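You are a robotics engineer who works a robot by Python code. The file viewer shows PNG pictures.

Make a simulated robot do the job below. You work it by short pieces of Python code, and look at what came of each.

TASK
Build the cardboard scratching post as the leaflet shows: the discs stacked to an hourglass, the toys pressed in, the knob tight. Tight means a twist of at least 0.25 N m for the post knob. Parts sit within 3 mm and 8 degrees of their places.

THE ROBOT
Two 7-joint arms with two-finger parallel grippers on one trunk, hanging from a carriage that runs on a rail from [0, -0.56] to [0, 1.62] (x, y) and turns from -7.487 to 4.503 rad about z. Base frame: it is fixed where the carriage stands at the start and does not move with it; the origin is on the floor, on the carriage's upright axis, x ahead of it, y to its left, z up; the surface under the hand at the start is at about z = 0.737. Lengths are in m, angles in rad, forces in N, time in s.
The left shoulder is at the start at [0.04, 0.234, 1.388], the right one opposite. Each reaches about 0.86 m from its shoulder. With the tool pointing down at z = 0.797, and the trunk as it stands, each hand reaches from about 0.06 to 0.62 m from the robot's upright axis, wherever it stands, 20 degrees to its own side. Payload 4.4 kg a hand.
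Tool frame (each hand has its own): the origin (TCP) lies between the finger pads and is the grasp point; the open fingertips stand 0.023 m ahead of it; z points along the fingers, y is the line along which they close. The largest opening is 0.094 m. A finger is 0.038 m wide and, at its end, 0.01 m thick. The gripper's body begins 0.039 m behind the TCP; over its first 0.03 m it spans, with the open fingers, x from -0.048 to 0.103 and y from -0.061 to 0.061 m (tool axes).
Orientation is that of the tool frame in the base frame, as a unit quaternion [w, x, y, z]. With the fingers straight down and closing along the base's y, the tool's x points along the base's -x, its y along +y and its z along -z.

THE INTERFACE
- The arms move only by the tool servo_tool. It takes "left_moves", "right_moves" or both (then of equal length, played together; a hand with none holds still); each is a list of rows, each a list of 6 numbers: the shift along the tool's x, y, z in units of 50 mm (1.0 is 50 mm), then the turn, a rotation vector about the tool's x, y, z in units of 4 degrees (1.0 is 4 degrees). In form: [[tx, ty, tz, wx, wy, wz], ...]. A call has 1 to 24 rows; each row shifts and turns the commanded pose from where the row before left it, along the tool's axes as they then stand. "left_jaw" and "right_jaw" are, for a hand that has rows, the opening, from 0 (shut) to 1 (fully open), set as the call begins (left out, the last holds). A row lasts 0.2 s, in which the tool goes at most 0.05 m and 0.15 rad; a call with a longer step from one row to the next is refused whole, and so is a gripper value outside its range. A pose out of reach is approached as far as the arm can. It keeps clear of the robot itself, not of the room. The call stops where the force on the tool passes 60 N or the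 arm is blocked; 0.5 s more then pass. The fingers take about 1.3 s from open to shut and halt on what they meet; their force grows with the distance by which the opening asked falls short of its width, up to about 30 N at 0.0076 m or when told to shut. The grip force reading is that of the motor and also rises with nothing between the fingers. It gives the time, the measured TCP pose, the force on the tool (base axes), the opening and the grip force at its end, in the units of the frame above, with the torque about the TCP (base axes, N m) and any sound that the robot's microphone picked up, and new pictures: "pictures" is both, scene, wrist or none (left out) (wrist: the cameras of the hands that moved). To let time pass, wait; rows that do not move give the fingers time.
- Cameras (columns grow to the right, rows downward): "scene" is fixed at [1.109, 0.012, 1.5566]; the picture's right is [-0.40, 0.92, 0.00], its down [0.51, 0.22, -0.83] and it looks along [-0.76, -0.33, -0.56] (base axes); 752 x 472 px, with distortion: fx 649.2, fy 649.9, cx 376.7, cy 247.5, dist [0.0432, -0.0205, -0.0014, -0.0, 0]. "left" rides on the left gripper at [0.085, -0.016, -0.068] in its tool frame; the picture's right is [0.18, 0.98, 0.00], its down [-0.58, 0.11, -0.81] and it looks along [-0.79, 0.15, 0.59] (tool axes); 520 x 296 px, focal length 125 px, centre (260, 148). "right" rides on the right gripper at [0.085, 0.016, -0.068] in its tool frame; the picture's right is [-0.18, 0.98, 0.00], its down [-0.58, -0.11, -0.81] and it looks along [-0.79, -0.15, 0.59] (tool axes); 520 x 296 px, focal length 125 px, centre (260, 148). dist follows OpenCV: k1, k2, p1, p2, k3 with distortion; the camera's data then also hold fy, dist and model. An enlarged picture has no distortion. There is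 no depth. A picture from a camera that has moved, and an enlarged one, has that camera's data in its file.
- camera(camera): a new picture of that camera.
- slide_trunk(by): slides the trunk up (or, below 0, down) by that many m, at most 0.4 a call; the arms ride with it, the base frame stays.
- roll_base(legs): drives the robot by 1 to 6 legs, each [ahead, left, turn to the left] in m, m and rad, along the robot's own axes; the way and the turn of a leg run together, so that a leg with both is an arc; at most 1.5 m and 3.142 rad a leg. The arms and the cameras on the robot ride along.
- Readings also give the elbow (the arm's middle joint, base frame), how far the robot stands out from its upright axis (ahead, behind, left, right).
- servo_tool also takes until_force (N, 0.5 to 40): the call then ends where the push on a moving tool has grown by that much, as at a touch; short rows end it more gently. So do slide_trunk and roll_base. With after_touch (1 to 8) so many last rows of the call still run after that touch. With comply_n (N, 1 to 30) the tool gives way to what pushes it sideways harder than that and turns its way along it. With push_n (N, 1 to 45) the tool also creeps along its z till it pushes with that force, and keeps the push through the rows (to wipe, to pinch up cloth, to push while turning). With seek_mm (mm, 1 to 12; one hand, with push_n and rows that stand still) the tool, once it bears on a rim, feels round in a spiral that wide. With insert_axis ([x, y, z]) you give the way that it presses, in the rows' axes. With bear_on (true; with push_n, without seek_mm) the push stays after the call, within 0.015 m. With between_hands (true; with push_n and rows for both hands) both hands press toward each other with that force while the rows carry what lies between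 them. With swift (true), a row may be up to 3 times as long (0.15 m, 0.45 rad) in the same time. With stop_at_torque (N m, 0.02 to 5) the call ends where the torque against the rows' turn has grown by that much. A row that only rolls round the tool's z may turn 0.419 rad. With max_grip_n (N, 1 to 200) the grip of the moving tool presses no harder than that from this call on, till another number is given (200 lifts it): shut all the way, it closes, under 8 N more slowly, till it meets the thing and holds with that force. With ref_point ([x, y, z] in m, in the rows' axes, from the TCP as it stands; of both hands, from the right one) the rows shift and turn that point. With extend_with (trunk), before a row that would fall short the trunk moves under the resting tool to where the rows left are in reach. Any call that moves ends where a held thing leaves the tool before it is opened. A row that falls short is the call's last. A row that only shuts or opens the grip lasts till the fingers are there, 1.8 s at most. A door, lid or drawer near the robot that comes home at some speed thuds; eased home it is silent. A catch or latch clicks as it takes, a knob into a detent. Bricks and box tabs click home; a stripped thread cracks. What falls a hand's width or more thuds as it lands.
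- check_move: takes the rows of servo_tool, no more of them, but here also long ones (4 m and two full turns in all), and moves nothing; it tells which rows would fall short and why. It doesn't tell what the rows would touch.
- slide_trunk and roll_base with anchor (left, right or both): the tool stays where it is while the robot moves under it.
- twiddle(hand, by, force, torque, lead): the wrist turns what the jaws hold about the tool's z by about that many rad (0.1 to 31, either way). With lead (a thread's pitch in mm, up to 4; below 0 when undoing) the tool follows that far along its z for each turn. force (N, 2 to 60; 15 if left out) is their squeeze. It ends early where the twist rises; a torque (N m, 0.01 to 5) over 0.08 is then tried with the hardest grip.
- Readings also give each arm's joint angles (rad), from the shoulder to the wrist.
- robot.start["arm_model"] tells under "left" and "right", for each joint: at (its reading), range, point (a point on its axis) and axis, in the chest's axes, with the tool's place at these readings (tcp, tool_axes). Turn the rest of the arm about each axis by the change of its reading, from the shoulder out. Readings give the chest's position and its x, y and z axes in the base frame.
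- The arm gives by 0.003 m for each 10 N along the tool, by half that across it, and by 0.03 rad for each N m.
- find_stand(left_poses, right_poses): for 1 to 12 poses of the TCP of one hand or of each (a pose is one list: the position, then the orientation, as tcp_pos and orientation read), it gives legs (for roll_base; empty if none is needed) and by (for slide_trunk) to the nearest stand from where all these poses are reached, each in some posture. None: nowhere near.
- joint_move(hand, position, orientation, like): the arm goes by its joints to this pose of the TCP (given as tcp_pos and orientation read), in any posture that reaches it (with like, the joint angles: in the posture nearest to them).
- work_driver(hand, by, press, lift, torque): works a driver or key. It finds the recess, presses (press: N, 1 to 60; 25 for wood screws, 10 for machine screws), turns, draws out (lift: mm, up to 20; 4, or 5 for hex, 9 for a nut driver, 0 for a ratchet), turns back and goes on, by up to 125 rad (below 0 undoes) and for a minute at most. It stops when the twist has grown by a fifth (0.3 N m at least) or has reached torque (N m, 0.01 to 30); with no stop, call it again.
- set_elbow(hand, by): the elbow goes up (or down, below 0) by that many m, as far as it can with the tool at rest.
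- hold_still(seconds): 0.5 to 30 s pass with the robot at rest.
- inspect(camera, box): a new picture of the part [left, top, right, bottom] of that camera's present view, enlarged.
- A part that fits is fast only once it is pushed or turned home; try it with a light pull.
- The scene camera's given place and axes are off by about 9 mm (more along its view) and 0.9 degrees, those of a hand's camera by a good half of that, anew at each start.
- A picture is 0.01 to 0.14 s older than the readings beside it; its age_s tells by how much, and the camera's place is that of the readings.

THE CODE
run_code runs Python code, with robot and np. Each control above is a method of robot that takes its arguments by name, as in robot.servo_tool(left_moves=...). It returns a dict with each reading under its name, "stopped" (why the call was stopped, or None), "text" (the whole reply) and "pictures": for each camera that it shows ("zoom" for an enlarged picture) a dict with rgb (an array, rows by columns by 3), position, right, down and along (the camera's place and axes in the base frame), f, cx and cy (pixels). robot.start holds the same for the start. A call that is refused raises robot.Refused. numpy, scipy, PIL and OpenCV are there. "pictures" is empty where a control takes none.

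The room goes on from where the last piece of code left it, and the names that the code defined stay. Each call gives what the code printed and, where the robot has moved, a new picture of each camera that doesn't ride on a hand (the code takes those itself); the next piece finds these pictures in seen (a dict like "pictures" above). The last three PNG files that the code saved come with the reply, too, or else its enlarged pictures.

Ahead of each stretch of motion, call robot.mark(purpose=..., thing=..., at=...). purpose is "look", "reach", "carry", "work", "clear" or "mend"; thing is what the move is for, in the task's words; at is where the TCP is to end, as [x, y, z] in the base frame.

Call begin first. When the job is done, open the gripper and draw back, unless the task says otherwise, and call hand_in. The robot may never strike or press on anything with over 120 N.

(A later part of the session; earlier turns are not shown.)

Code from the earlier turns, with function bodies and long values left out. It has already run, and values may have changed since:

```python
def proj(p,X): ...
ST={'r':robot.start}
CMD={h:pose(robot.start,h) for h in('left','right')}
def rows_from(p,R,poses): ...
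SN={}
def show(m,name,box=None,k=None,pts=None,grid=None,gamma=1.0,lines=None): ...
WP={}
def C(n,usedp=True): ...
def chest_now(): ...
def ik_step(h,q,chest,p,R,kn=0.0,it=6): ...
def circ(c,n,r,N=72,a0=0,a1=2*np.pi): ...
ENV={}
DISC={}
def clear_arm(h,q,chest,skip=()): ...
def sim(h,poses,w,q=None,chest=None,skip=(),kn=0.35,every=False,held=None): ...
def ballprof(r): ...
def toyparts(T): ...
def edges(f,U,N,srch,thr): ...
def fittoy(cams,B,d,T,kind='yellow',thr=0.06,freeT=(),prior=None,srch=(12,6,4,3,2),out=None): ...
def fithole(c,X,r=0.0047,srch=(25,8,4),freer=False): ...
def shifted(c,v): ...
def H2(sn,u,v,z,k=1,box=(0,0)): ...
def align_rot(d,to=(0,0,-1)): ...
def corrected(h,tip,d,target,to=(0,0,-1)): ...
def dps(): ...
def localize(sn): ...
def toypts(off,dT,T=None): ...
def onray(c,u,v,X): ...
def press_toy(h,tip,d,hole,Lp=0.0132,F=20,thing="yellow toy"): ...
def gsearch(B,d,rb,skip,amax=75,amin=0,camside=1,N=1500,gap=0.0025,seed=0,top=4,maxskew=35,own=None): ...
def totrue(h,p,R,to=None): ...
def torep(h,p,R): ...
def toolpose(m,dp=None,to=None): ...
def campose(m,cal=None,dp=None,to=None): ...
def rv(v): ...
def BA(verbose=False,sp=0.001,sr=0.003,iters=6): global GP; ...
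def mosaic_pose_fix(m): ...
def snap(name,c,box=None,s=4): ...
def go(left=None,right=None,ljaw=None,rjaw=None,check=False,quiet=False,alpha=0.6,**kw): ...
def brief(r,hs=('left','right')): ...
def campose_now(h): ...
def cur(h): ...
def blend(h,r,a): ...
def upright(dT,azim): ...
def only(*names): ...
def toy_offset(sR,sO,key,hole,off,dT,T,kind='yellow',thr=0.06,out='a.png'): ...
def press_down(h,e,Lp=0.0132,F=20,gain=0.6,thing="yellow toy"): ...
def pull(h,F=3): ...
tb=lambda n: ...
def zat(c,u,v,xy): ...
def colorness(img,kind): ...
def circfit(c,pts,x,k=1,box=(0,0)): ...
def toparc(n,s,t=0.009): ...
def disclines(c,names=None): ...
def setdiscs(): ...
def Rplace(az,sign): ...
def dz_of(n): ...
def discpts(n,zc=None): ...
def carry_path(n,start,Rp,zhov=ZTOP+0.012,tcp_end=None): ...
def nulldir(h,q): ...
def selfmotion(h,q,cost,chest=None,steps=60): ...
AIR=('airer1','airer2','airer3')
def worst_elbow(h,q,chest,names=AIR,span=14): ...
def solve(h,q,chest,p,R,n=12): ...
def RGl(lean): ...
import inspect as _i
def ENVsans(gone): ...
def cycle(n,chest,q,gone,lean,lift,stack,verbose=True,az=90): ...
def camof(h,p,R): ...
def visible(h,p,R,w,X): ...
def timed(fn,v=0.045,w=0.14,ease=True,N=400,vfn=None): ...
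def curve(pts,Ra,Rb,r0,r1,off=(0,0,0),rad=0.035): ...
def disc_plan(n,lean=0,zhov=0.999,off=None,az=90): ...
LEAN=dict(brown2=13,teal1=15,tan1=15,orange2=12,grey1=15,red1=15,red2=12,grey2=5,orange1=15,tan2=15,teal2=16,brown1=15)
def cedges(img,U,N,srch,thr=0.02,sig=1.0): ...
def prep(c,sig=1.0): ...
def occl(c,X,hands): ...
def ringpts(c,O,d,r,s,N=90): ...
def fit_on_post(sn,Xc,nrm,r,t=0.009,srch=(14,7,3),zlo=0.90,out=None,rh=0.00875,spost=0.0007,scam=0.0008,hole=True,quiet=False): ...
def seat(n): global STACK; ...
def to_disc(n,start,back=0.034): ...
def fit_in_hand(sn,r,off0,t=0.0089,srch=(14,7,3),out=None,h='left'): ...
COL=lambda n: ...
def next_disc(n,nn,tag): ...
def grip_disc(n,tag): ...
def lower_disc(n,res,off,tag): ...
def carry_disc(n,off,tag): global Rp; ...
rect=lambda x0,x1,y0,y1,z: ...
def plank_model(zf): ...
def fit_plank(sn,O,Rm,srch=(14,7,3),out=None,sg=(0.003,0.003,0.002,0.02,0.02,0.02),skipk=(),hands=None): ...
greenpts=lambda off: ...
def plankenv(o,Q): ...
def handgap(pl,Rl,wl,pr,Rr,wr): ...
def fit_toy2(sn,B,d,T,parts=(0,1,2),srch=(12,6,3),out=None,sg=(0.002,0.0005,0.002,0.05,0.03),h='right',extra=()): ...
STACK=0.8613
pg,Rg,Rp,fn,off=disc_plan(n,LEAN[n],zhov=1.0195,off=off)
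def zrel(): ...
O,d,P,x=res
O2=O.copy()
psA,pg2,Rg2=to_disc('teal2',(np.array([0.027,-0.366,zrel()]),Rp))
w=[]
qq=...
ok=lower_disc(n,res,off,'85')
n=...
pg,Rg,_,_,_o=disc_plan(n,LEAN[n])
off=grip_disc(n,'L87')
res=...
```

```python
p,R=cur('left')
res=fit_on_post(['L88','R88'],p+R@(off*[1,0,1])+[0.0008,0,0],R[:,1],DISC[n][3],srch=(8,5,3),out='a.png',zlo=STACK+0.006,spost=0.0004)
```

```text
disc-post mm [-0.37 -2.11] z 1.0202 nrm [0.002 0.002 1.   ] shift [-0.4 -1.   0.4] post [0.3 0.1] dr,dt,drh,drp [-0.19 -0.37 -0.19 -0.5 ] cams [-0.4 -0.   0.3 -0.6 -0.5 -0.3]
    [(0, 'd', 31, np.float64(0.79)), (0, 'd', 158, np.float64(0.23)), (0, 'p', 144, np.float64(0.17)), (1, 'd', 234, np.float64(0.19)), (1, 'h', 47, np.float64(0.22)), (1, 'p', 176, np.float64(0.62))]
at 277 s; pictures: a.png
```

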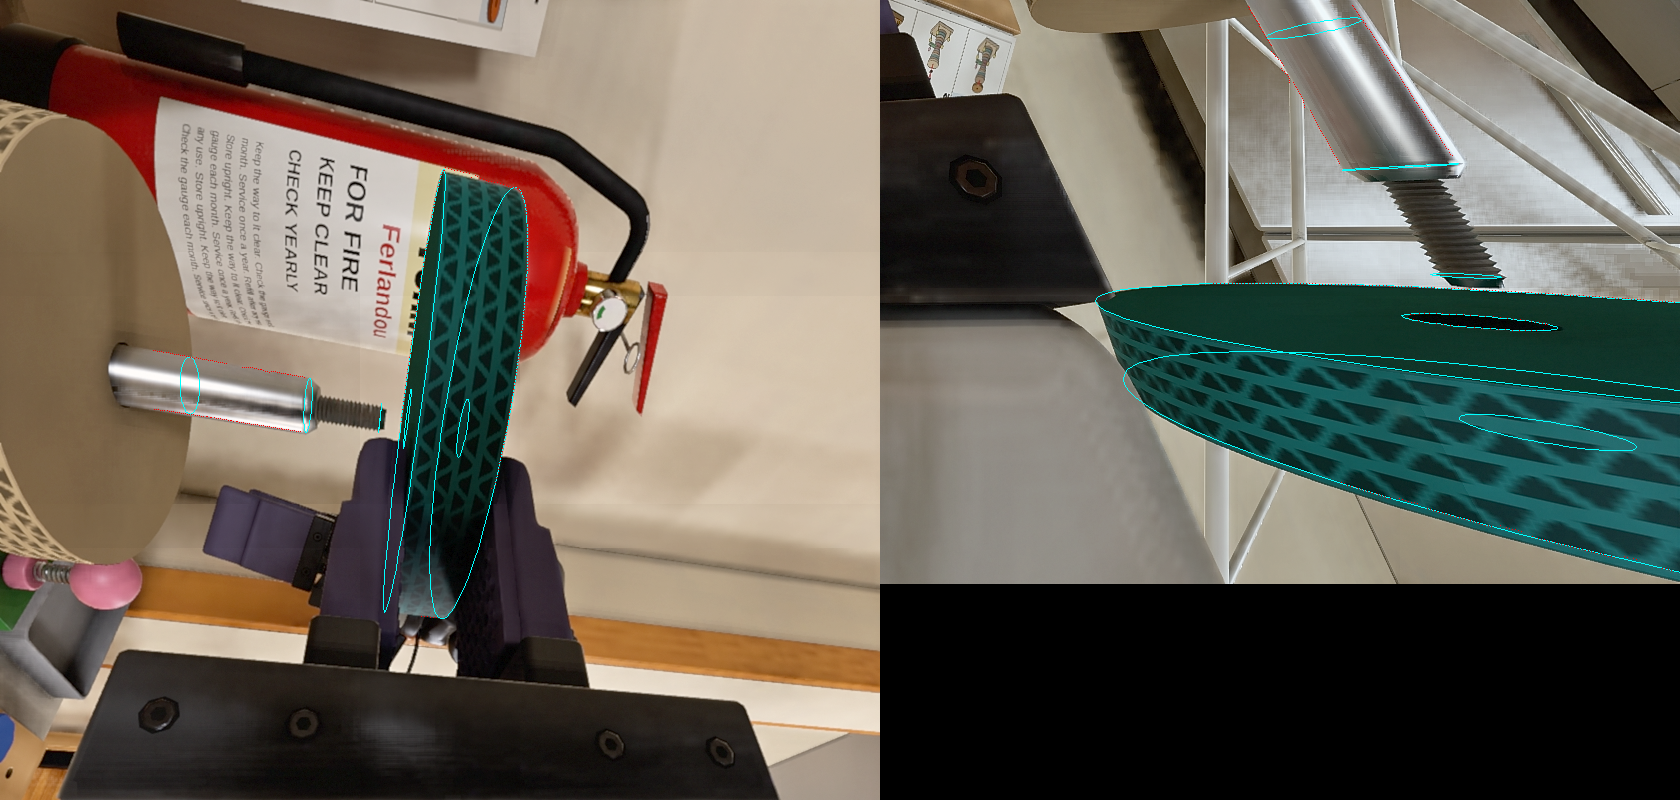

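```python
if lower_disc(n,res,off,'88'):
    if next_disc(n,'brown1','89'): n='brown1'
```

```text
in hand [-0.0017  0.0005  0.0599] tilt -0.012 dr 0.04 n 36 158 med 0.29
left err mm [ 1.   0.7 -0.3] deg [-0.12 -0.04 -0.28]
t 279.0 stopped: None
  left [ 0.0283 -0.3605  0.9844] z [-0.006 -1.     0.001] y [-0.001  0.001  1.   ] F [-1.9, 0.4, -1.1] M [0.03, 0.0, -0.12] w 0.0176 g 10.5 elb [0.3361, -0.1556, 1.0895] q [0.981, -0.136, -2.154, 1.799, -0.721, -1.513, 0.262]
xy [ 0.0268 -0.3607] [ 0.0269 -0.3606]
left err mm [ 0.3 -0.3  0.2] deg [-0.2  -0.06  0.12]
t 279.7 stopped: None
  left [ 0.0267 -0.3606  0.9652] z [ 0.002 -1.     0.006] y [-0.001  0.006  1.   ] F [-0.8, 0.4, -0.5] M [0.03, 0.02, -0.04] w 0.0176 g 10.9 elb [0.3315, -0.1535, 1.0782] q [0.948, -0.14, -2.169, 1.744, -0.749, -1.499, 0.29]
left 17 rows; ikerr 0.0000 maxdq 0.14 lim 0.31 q [ 0.65 -0.09 -0.88  1.22  0.39 -1.45  0.17] elb [ 0.313 -0.102  1.025] [(8.5, 'f-', 's_tan2', 0), (12.5, 'f+', 'brown1', 16), (12.5, 'f-', 'brown1', 16), (25.2, 'f-', 's_orange1', 0), (40.7, 'f-', 's_grey2', 0), (42.0, 'body', 's_tan2', 8), (43.2, 'f+', 's_tan2', 4)]
t 280.4 stopped: None
  left [ 0.0268 -0.3607  0.9652] z [ 0.002 -1.     0.004] y [-0.001  0.004  1.   ] F [0.4, -0.7, -0.3] M [0.04, 0.01, -0.02] w 0.0296 g 0.0 elb [0.3315, -0.1535, 1.0782] q [0.948, -0.14, -2.169, 1.744, -0.749, -1.497, 0.29]
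left err mm [ 1.2 -0.5 -1.1] deg [ 0.26 -0.1   0.01]
t 284.3 stopped: None
  left [ 0.2729 -0.4685  0.885 ] z [ 0.001 -0.256 -0.967] y [1.    0.001 0.001] F [-0.2, 0.5, 0.0] M [0.02, 0.0, 0.03] w 0.0295 g 0.0 elb [0.3708, -0.1174, 1.066] q [0.841, 0.012, -1.227, 1.203, 0.688, -1.319, 0.38]
a.png box [0, 0, 720, 480] k 1.2
b.png box [0, 0, 960, 800] k 1
at 284 s; pictures: scene, a.png, b.png
```

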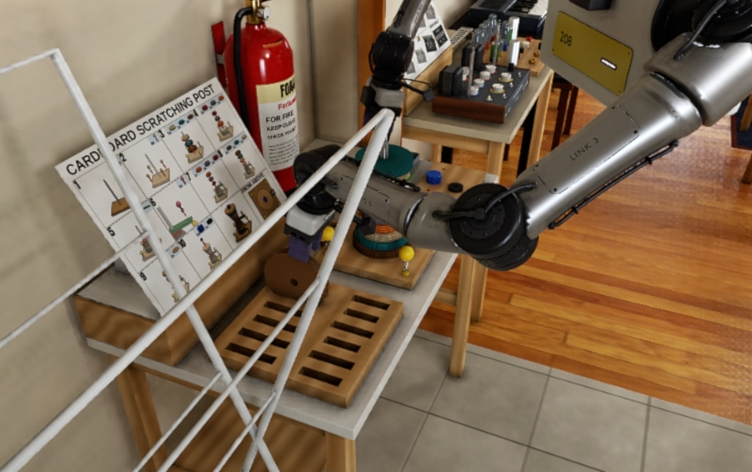

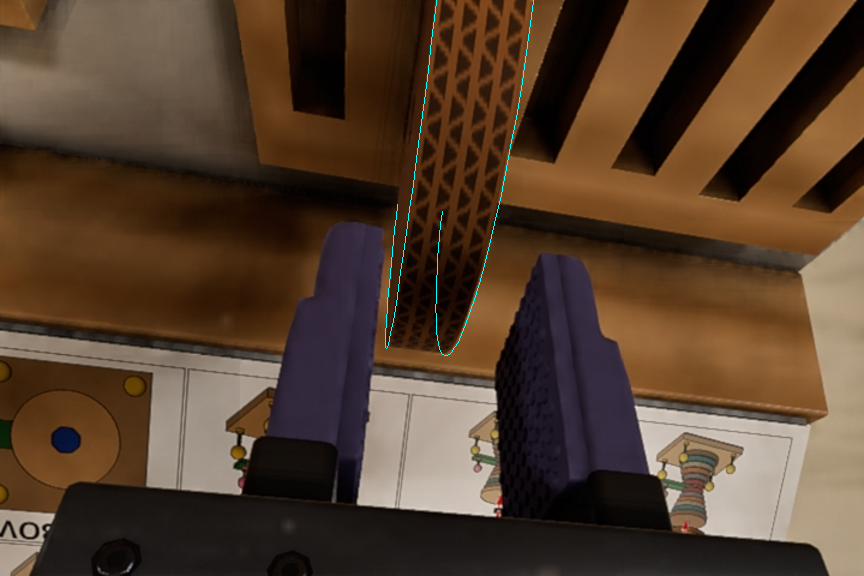

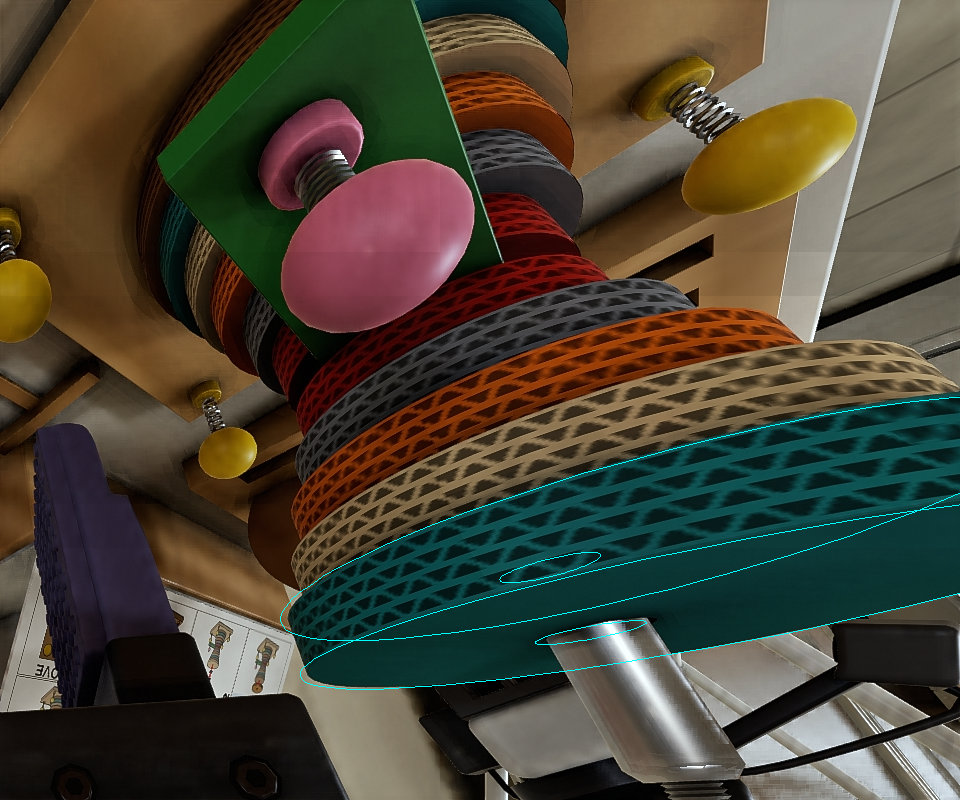

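```python
off=grip_disc(n,'L90')
pg,Rg,Rp_,fn,_o=disc_plan(n,LEAN[n],zhov=1.0195,off=off*[1,0,1]); _=sim('left',timed(fn,v=0.02,w=0.06),0.018,skip=[n,'rack','table'],held=discpts(n,off[2]))
```

```text
left err mm [-1.   0.6  0.4] deg [-0.25  0.05 -0.12]
t 285.1 stopped: None
  left [ 0.2708 -0.4755  0.8539] z [-0.003 -0.263 -0.965] y [ 1.    -0.003 -0.002] F [0.5, -0.9, -0.2] M [0.05, -0.01, -0.02] w 0.0295 g 0.1 elb [0.3542, -0.1213, 1.0587] q [0.819, -0.028, -1.234, 1.084, 0.67, -1.229, 0.34]
t 286.2 stopped: None
  left [ 0.2708 -0.4758  0.8524] z [-0.002 -0.261 -0.965] y [ 1.    -0.002 -0.001] F [-0.1, -0.4, 0.1] M [0.01, 0.0, 0.01] w 0.0179 g 10.0 elb [0.3527, -0.1212, 1.0621] q [0.819, -0.03, -1.234, 1.08, 0.67, -1.227, 0.339]
in hand [-0.002   0.0005  0.0662] tilt -0.002 dr -0.03 n 33 166 med 0.58
b.png box [0, 0, 640, 800] k 1
left 38 rows; ikerr 0.0000 maxdq 0.07 lim 0.39 q [ 0.34  0.04 -1.52  1.9  -1.01 -0.95 -0.35] elb [0.276 0.011 0.957] [(33.9, 'held', 'post', 33), (34.6, 'f-', 'post', 37), (40.3, 'body', 's_teal2', 34), (42.3, 'held', 'leaflet', 0), (44.7, 'f-', 's_teal2', 37), (45.4, 'f+', 'post', 37), (50.9, 'box', 's_teal2', 37)]
at 286 s; pictures: scene, b.png
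```

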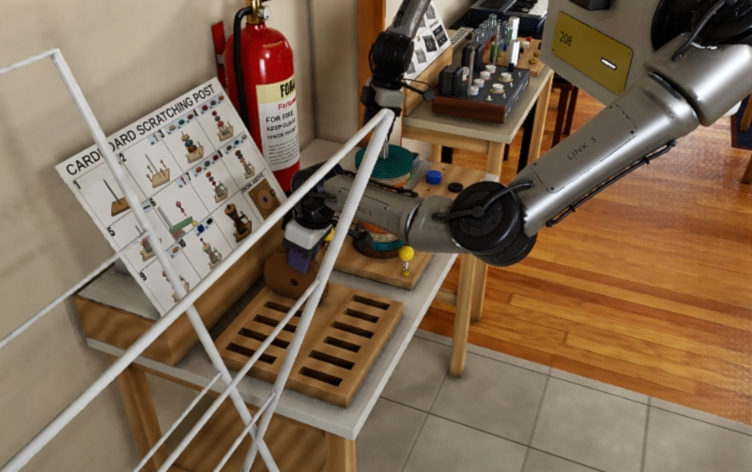

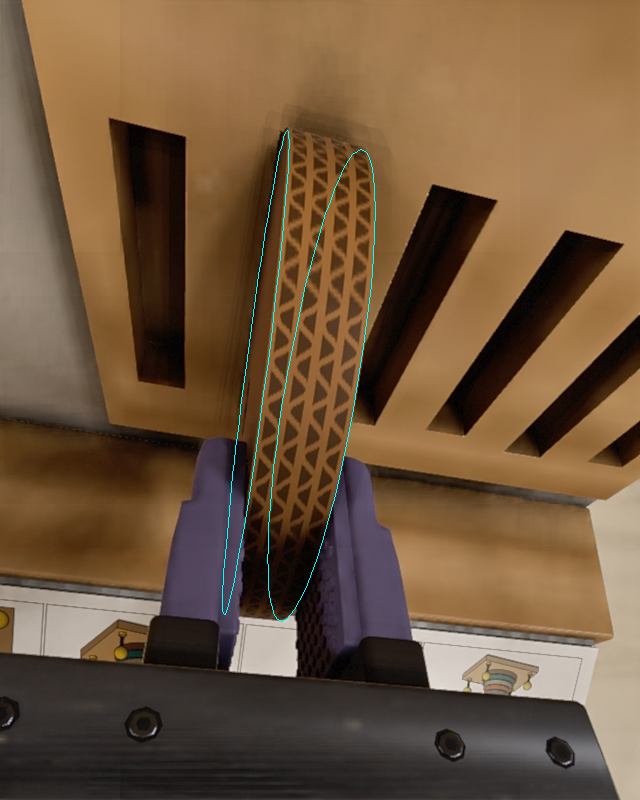

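```python
res=carry_disc(n,off,'91')
```

```text
left 17 rows; ikerr 0.0000 maxdq 0.16 lim 0.39 q [ 0.59  0.03 -1.74  1.9  -0.92 -1.19 -0.16] elb [ 0.322 -0.052  0.996] [(4.3, 'held', 'rack', 0), (32.0, 'held', 'table', 0), (34.3, 'held', 'post', 14), (34.6, 'f-', 'post', 16), (44.2, 'body', 's_teal2', 14), (44.7, 'f-', 's_teal2', 16), (45.4, 'f+', 'post', 16)]
left err mm [ 0.1 -0.   1.4] deg [-0.23 -0.18  0.03]
t 290.1 stopped: None
  left [ 0.0274 -0.3534  1.0211] z [-0.001 -1.     0.004] y [-0.004  0.004  1.   ] F [-0.2, 0.4, -0.5] M [0.01, -0.03, 0.01] w 0.0178 g 10.0 elb [0.3397, -0.1683, 1.1074] q [1.037, -0.143, -2.129, 1.899, -0.667, -1.576, 0.211]
disc-post mm [0.66 1.97] z 1.021 nrm [-0.001  0.01   1.   ] shift [ 1.2  2.2 -0.2] post [0.7 0.2] dr,dt,drh,drp [-0.08 -0.07  0.03 -0.56] cams [-0.5 -0.1 -0.  -0.5 -0.3 -0. ]
at 290 s; pictures: scene, a.png
```

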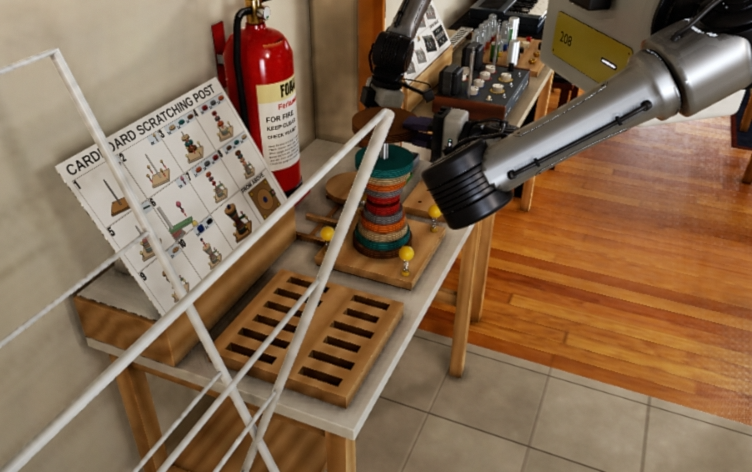

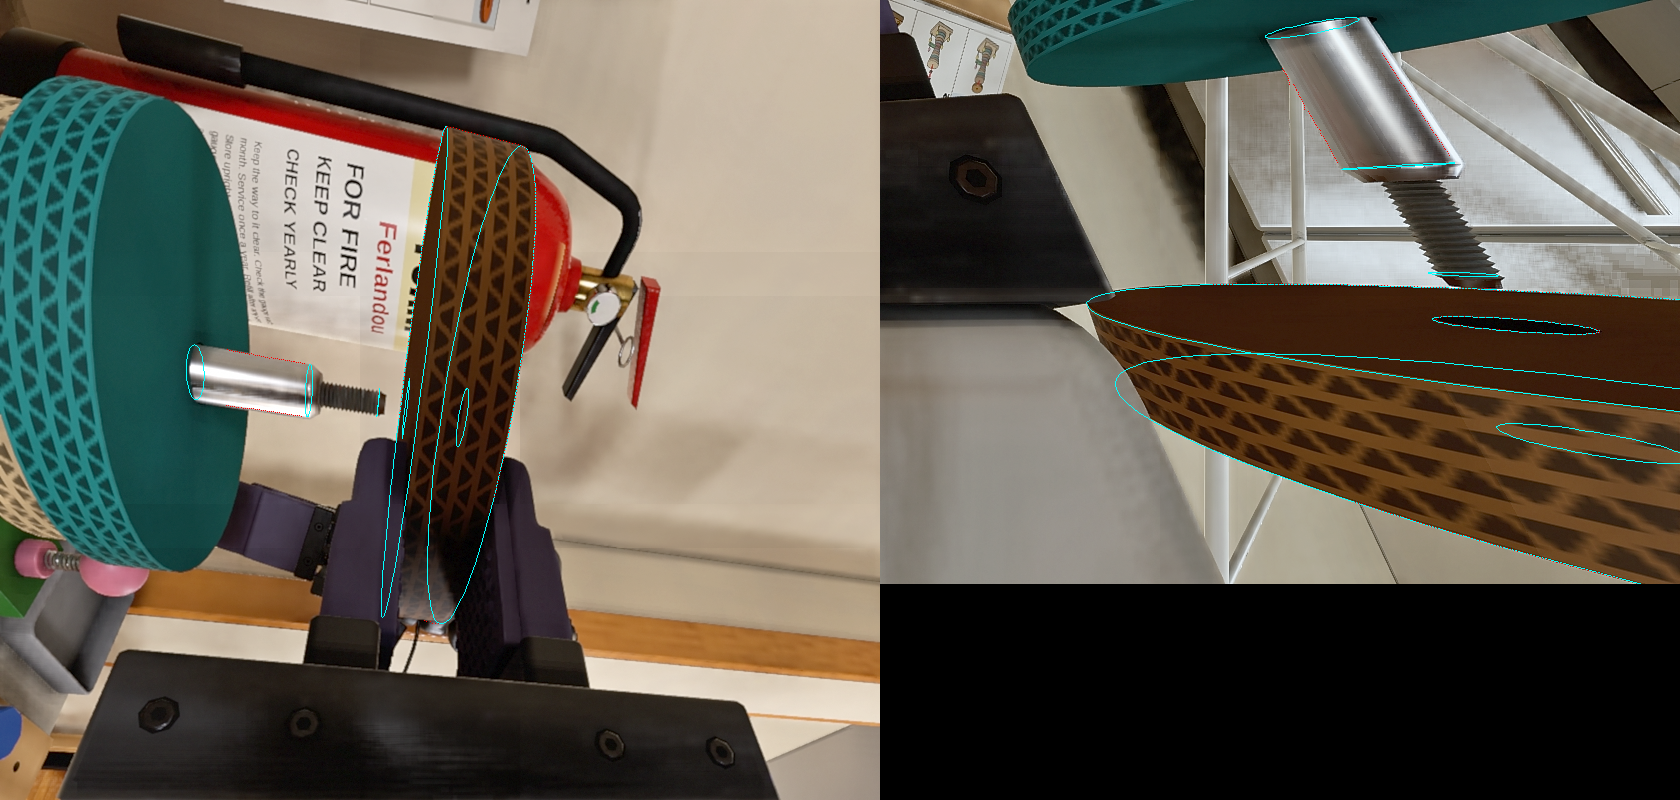

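```python
def zrel(): return STACK+0.0285
ok=lower_disc(n,res,off,'91'); print(ok)
snap('R92','right',[0,0,330,200],s=4); show('R92','a.png',gamma=0.7,k=1.0)
snap('S92','scene',[300,130,510,250],s=6); show('S92','b.png',gamma=0.8)
```

```text
in hand [-0.0013  0.0002  0.0652] tilt -0.005 dr 0.07 n 38 187 med 0.23
left err mm [-0.3 -0.2  0.2] deg [-0.24 -0.18  0.13]
t 292.1 stopped: None
  left [ 0.0274 -0.3552  0.9844] z [ 0.002 -1.     0.004] y [-0.004  0.004  1.   ] F [0.2, -0.6, -0.3] M [0.03, 0.0, -0.06] w 0.0178 g 10.2 elb [0.3362, -0.1485, 1.0817] q [0.951, -0.124, -2.14, 1.805, -0.747, -1.51, 0.236]
xy [ 0.0271 -0.3547] [ 0.0271 -0.3539]
left err mm [-0.5  0.7 -0.3] deg [-0.2  -0.16  0.05]
t 292.6 stopped: None
  left [ 0.0274 -0.3536  0.9794] z [-0.001 -1.     0.004] y [-0.004  0.004  1.   ] F [-0.7, -0.3, -0.1] M [0.0, -0.01, -0.01] w 0.0178 g 10.1 elb [0.3343, -0.1484, 1.0798] q [0.942, -0.122, -2.145, 1.792, -0.754, -1.506, 0.243]
True
a.png box [0, 0, 1320, 800] k 1.0
b.png box [0, 0, 1260, 719] k 1.1111
at 293 s; pictures: scene, a.png, b.png
```

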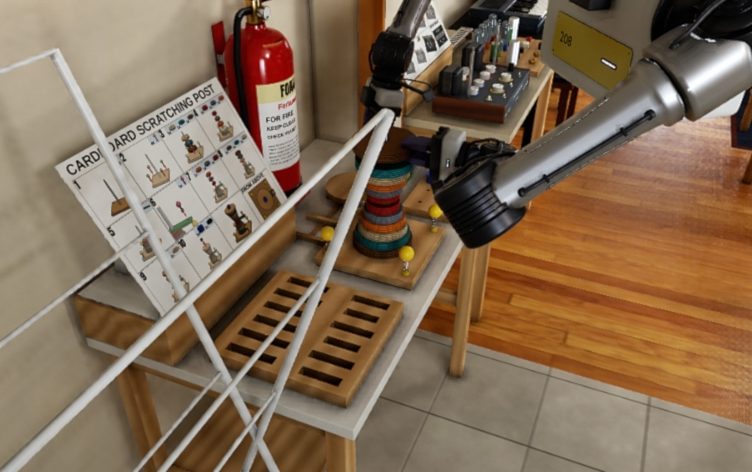

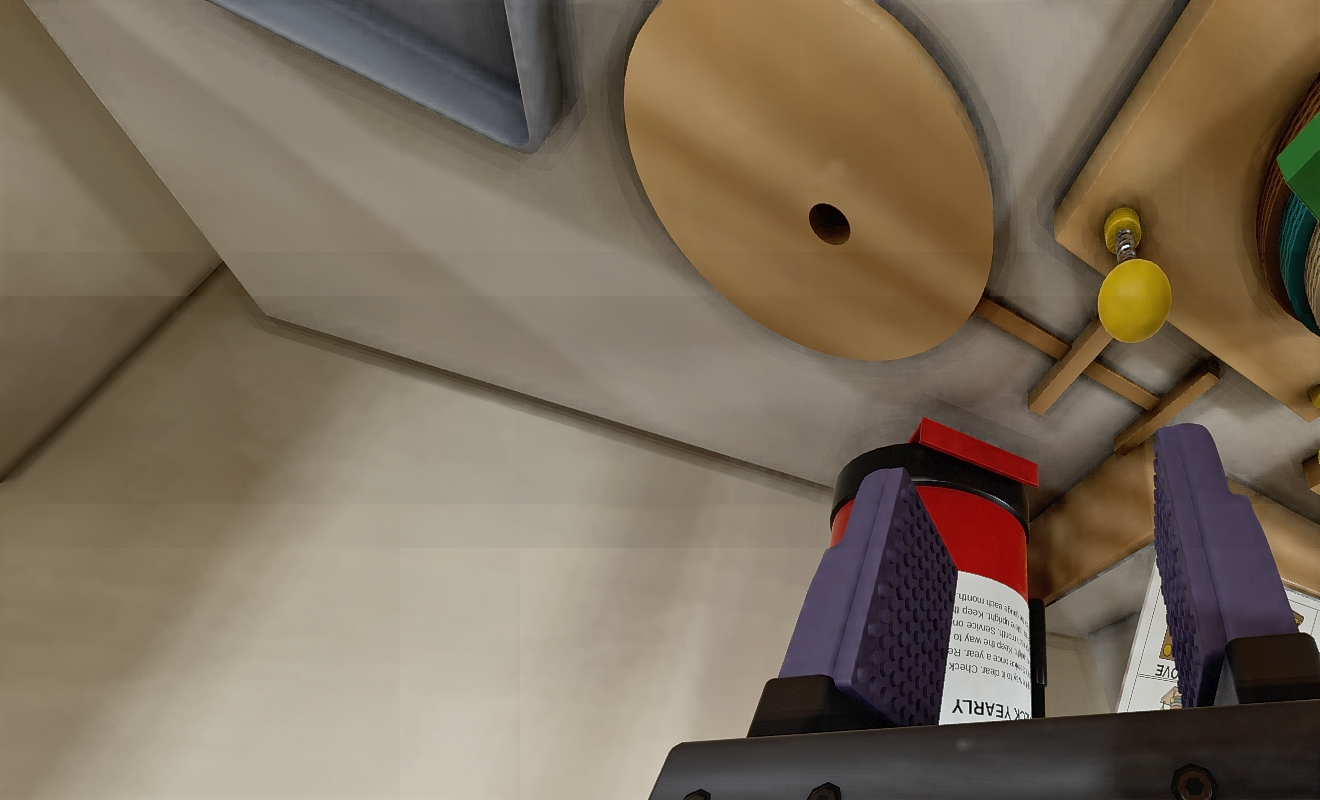

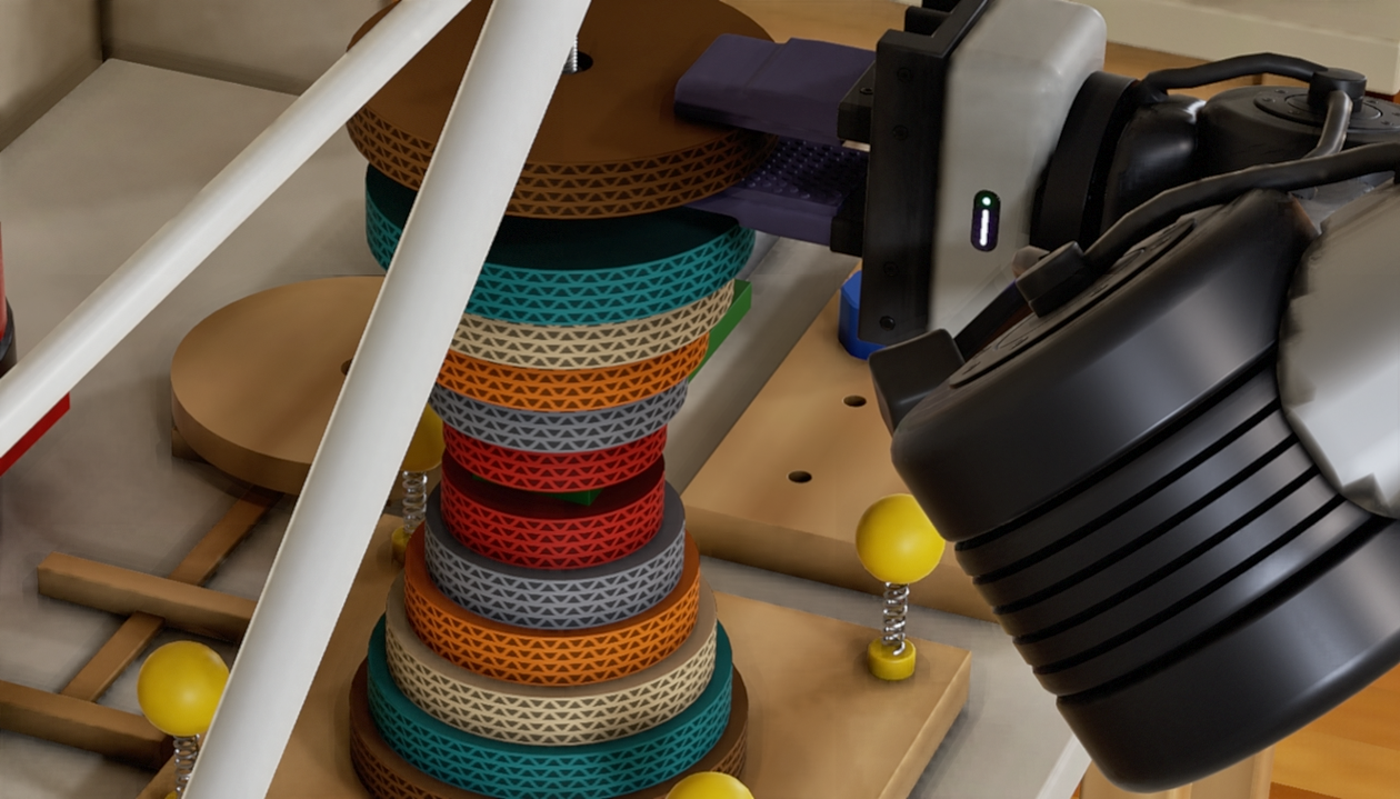

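```python
PLc=np.array(WP['plateh']); print(PLc)
def crop_at(sn,X,half,f,k=None,lines=None,gamma=0.7):
    c=C(sn); u,v=proj(c,X)[0]; W,Hh=c['rgb'].shape[1::-1]; show(sn,f,[max(0,u-half[0]),max(0,v-half[1]),min(W,u+half[0]),min(Hh,v+half[1])],k=k,lines=lines(c) if lines else None,gamma=gamma)
pl=lambda c:[proj(c,circ([PLc[0],PLc[1],z],[0,0,1],0.0725)) for z in(0.745,0.731)]
crop_at('L43',PLc,(130,170),'a.png',lines=pl)
crop_at('S92',PLc+[0,-0.03,-0.01],(260,170),'b.png',lines=pl)
cands=[]
for s,m in SN.items():
    try:
        c=C(s); d=PLc-c['position']
        if d@c['along']<=0: continue
        u,v=proj(c,PLc)[0]
        if 0<u<c['rgb'].shape[1] and 0<v<c['rgb'].shape[0]: cands.append((s,round(np.linalg.norm(d),2),round(c['position'][2],3),round(float(np.degrees(np.arctan2(-d[1],-d[0])))),round(c['f']/np.linalg.norm(d)/1000,1)))
    except Exception as e: pass
print(sorted(cands,key=lambda a:a[2])[:30])
```

```text
[-0.1722 -0.5769  0.7451]
a.png box [287, 314, 547, 654] k 2.9412
b.png box [2, 166, 522, 506] k 2.6923
[('R30', np.float64(0.35), np.float64(0.729), 98, np.float64(2.1)), ('R29', np.float64(0.36), np.float64(0.737), 98, np.float64(2.1)), ('R27', np.float64(0.36), np.float64(0.744), 97, np.float64(2.1)), ('R28', np.float64(0.36), np.float64(0.744), 97, np.float64(1.4)), ('R37', np.float64(0.36), np.float64(0.744), 69, np.float64(2.1)), ('R36', np.float64(0.37), np.float64(0.761), 69, np.float64(2.0)), ('R34', np.float64(0.37), np.float64(0.77), 69, np.float64(1.4)), ('R35', np.float64(0.37), np.float64(0.77), 69, np.float64(2.0)), ('L44', np.float64(0.42), np.float64(0.779), 46, np.float64(0.9)), ('R4', np.float64(0.3), np.float64(0.806), 110, np.float64(1.7)), ('R16', np.float64(0.23), np.float64(0.826), 63, np.float64(2.2)), ('R17', np.float64(0.22), np.float64(0.827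), 63, np.float64(2.2)), ('R14', np.float64(0.26), np.float64(0.829), 76, np.float64(2.0)), ('L69', np.float64(0.34), np.float64(0.837), 42, np.float64(1.5)), ('L70', np.float64(0.34), np.float64(0.84), 41, np.float64(1.5)), ('L65', np.float64(0.42), np.float64(0.844), 48, np.float64(1.5)), ('L68', np.float64(0.42), np.float64(0.844), 48, np.float64(1.5)), ('L62', np.float64(0.42), np.float64(0.846), 48, np.float64(0.9)), ('R13', np.float64(0.27), np.float64(0.852), 75, np.float64(1.9)), ('R25', np.float64(0.27), np.float64(0.859), 89, np.float64(1.9)), ('L43', np.float64(0.43), np.float64(0.864), 45, np.float64(1.2)), ('R3', np.float64(0.36), np.float64(0.873), 111, np.float64(1.4)), ('R9', np.float64(0.25), np.float64(0.905), 140, np.float64(2.0)), ('L58', np.float64(0.46), np.float64(0.976), 43, np.float64(1.1)), ('L47', np.float64(0.47), np.float64(0.981), 45, np.float64(1.1)), ('L42', np.float64(0.48), np.float64(0.982), 45, np.float64(1.0)), ('L50', np.float64(0.47), np.float64(0.982), 44, np.float64(1.1)), ('L53', np.float64(0.47), np.float64(0.984), 44, np.float64(1.1)), ('R38', np.float64(0.28), np.float64(0.986), 91, np.float64(1.8)), ('R92', np.float64(0.29), np.float64(0.987), 92, np.float64(1.7))]
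at 293 s; pictures: a.png, b.png
```

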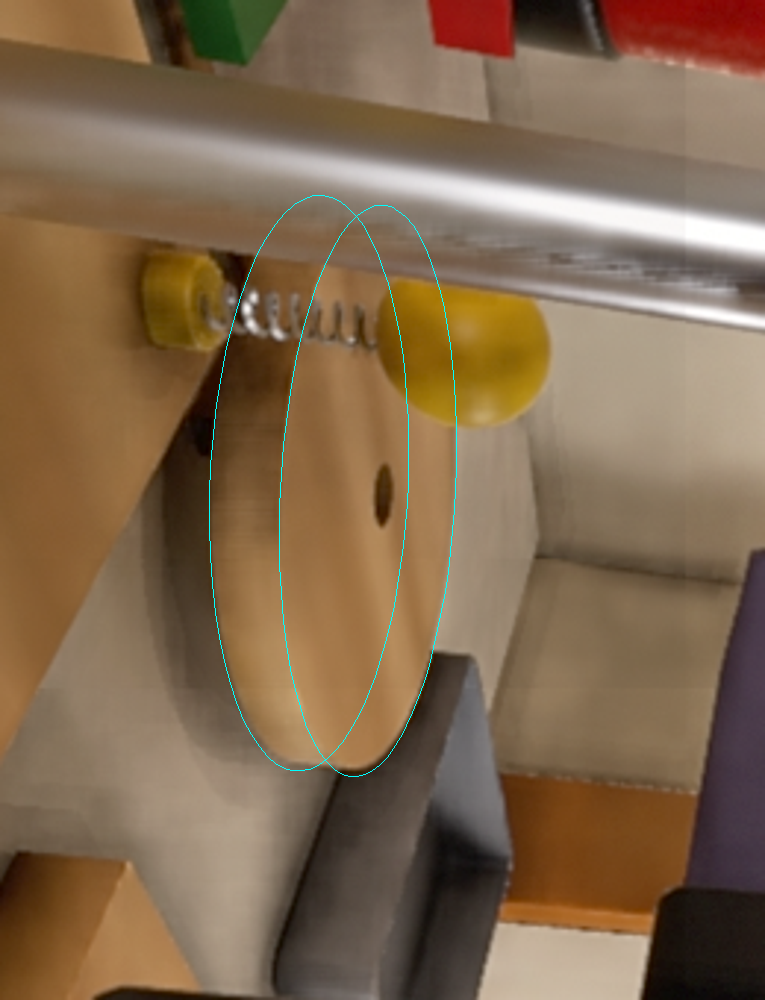

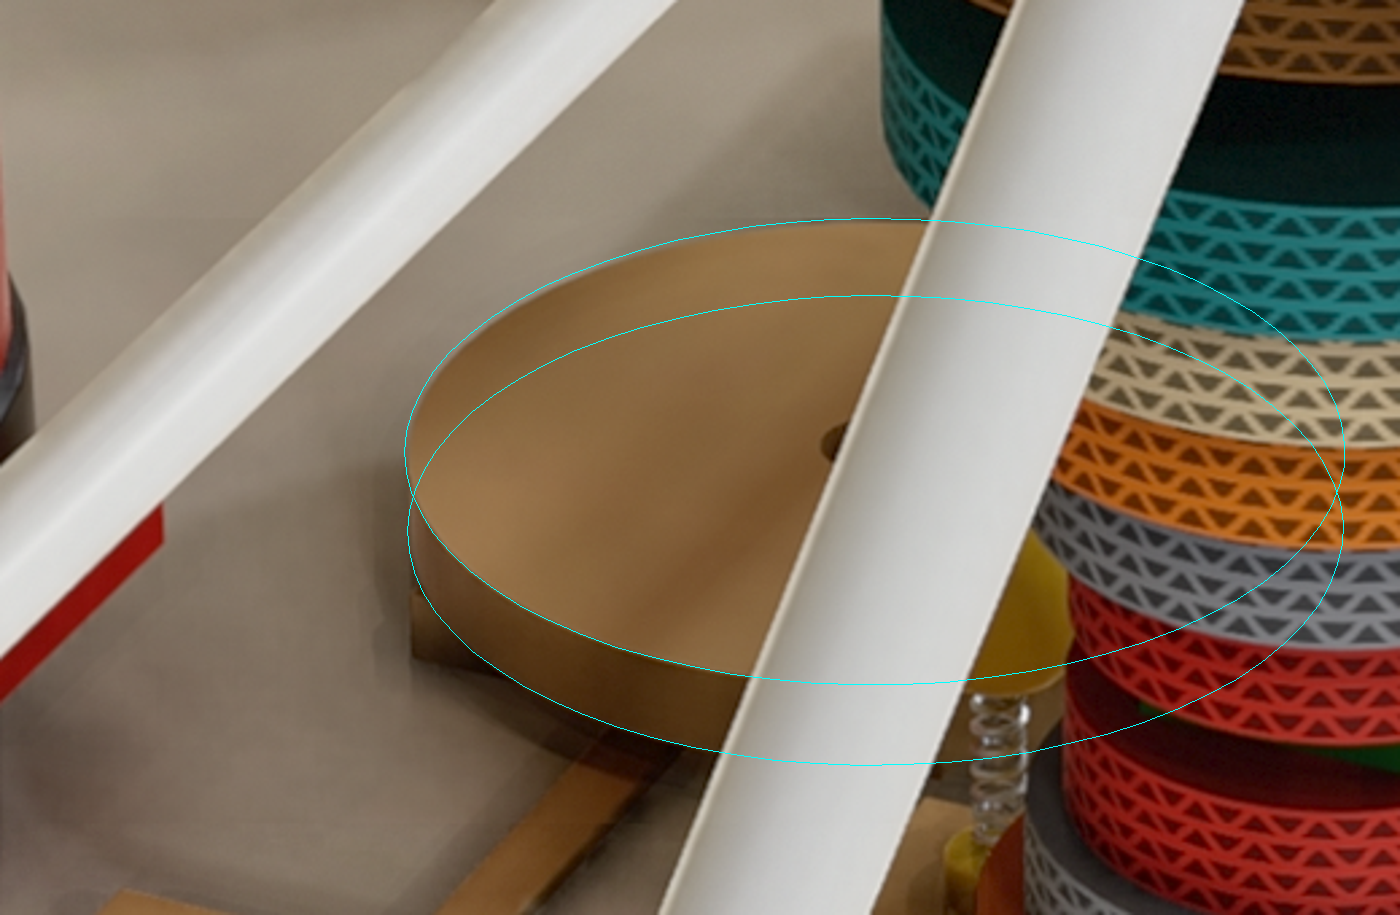

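```python
pl=lambda c:[proj(c,circ([PLc[0],PLc[1],z],[0,0,1],0.072)) for z in(0.745,0.731)]
crop_at('R16',PLc,(330,330),'a.png',lines=pl,gamma=0.55)
crop_at('R4',PLc,(330,330),'b.png',lines=pl,gamma=0.55)
crop_at('R25',PLc,(330,330),'c.png',lines=pl,gamma=0.55)
import inspect as _i2
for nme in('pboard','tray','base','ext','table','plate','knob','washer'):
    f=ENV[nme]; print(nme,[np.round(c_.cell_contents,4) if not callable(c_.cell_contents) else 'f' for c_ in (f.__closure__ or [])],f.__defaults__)
```

```text
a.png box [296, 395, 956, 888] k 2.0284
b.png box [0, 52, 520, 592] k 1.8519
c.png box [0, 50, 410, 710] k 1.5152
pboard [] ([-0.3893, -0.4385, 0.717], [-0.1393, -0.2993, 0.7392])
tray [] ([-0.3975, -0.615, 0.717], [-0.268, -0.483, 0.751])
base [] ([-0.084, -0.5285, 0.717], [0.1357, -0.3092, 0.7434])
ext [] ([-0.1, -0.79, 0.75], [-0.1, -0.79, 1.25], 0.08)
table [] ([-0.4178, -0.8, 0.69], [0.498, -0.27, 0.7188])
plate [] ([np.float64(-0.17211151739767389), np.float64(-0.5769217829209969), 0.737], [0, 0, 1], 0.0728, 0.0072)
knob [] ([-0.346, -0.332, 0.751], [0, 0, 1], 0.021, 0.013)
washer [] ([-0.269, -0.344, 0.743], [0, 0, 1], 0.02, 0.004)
at 293 s; pictures: a.png, b.png, c.png
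```

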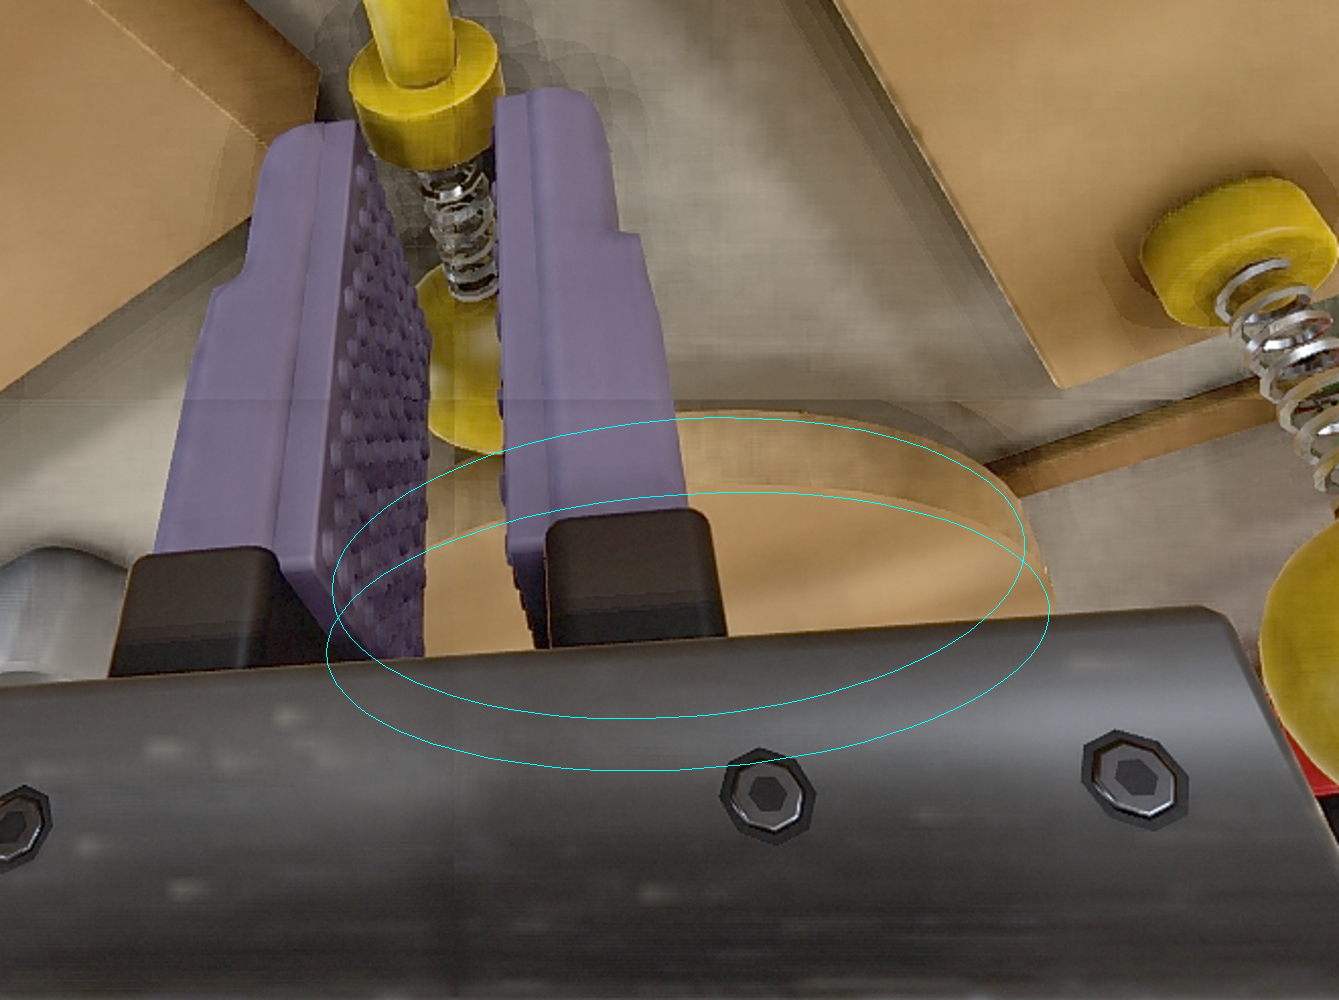

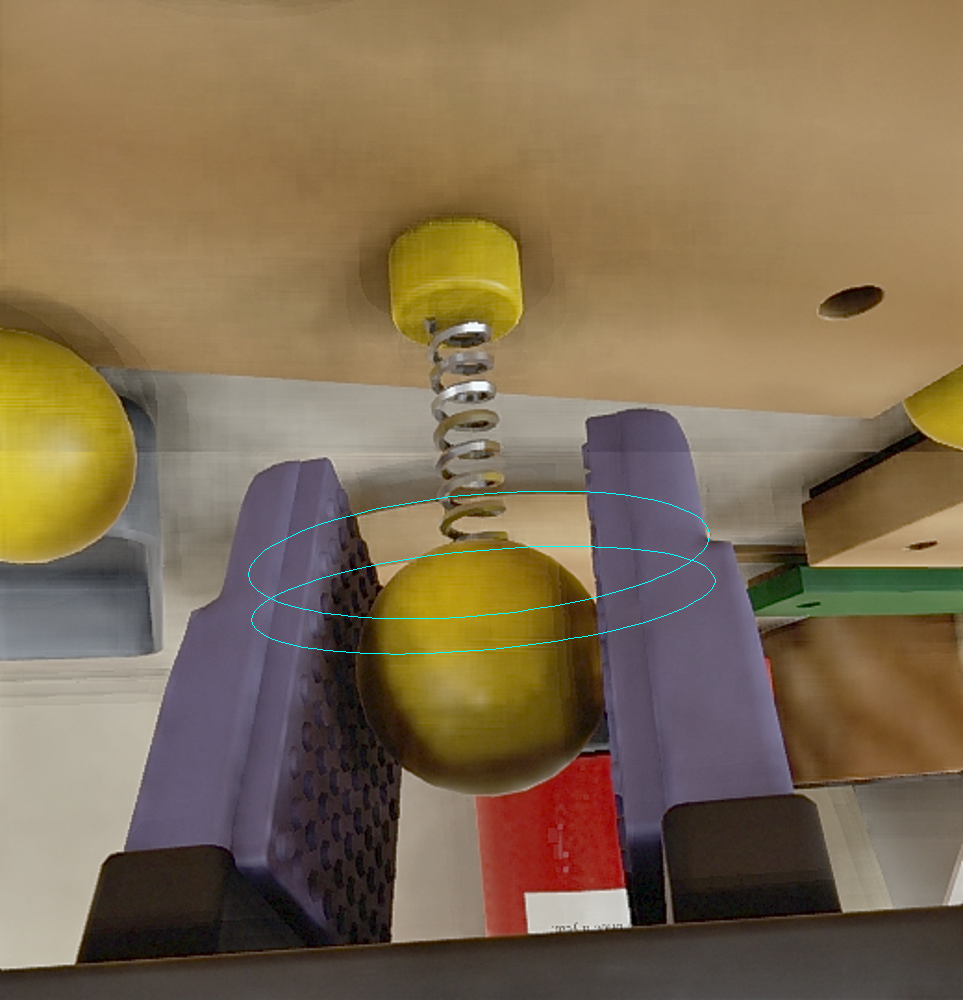

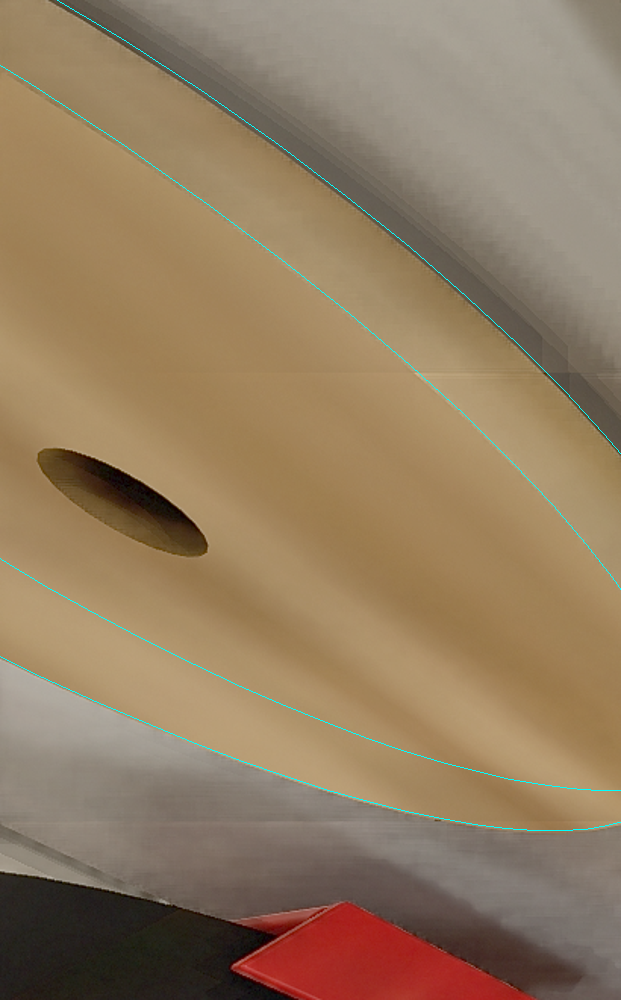

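```python
cA,cB,cS=C('R92'),C('R62'),C('S92')
crop_at('R92',np.array([-0.10,-0.70,0.75]),(160,110),'a.png',gamma=0.55)
crop_at('L43',np.array([-0.10,-0.70,0.76]),(200,200),'b.png',gamma=0.55)
snap('S93','scene',[270,160,380,230],s=6); show('S93','c.png',gamma=0.6)
```

```text
a.png box [732, 339, 1052, 559] k 4.375
b.png box [261, 115, 661, 515] k 2.5
c.png box [0, 0, 752, 472] k 1.8617
at 293 s; pictures: a.png, b.png, c.png
```

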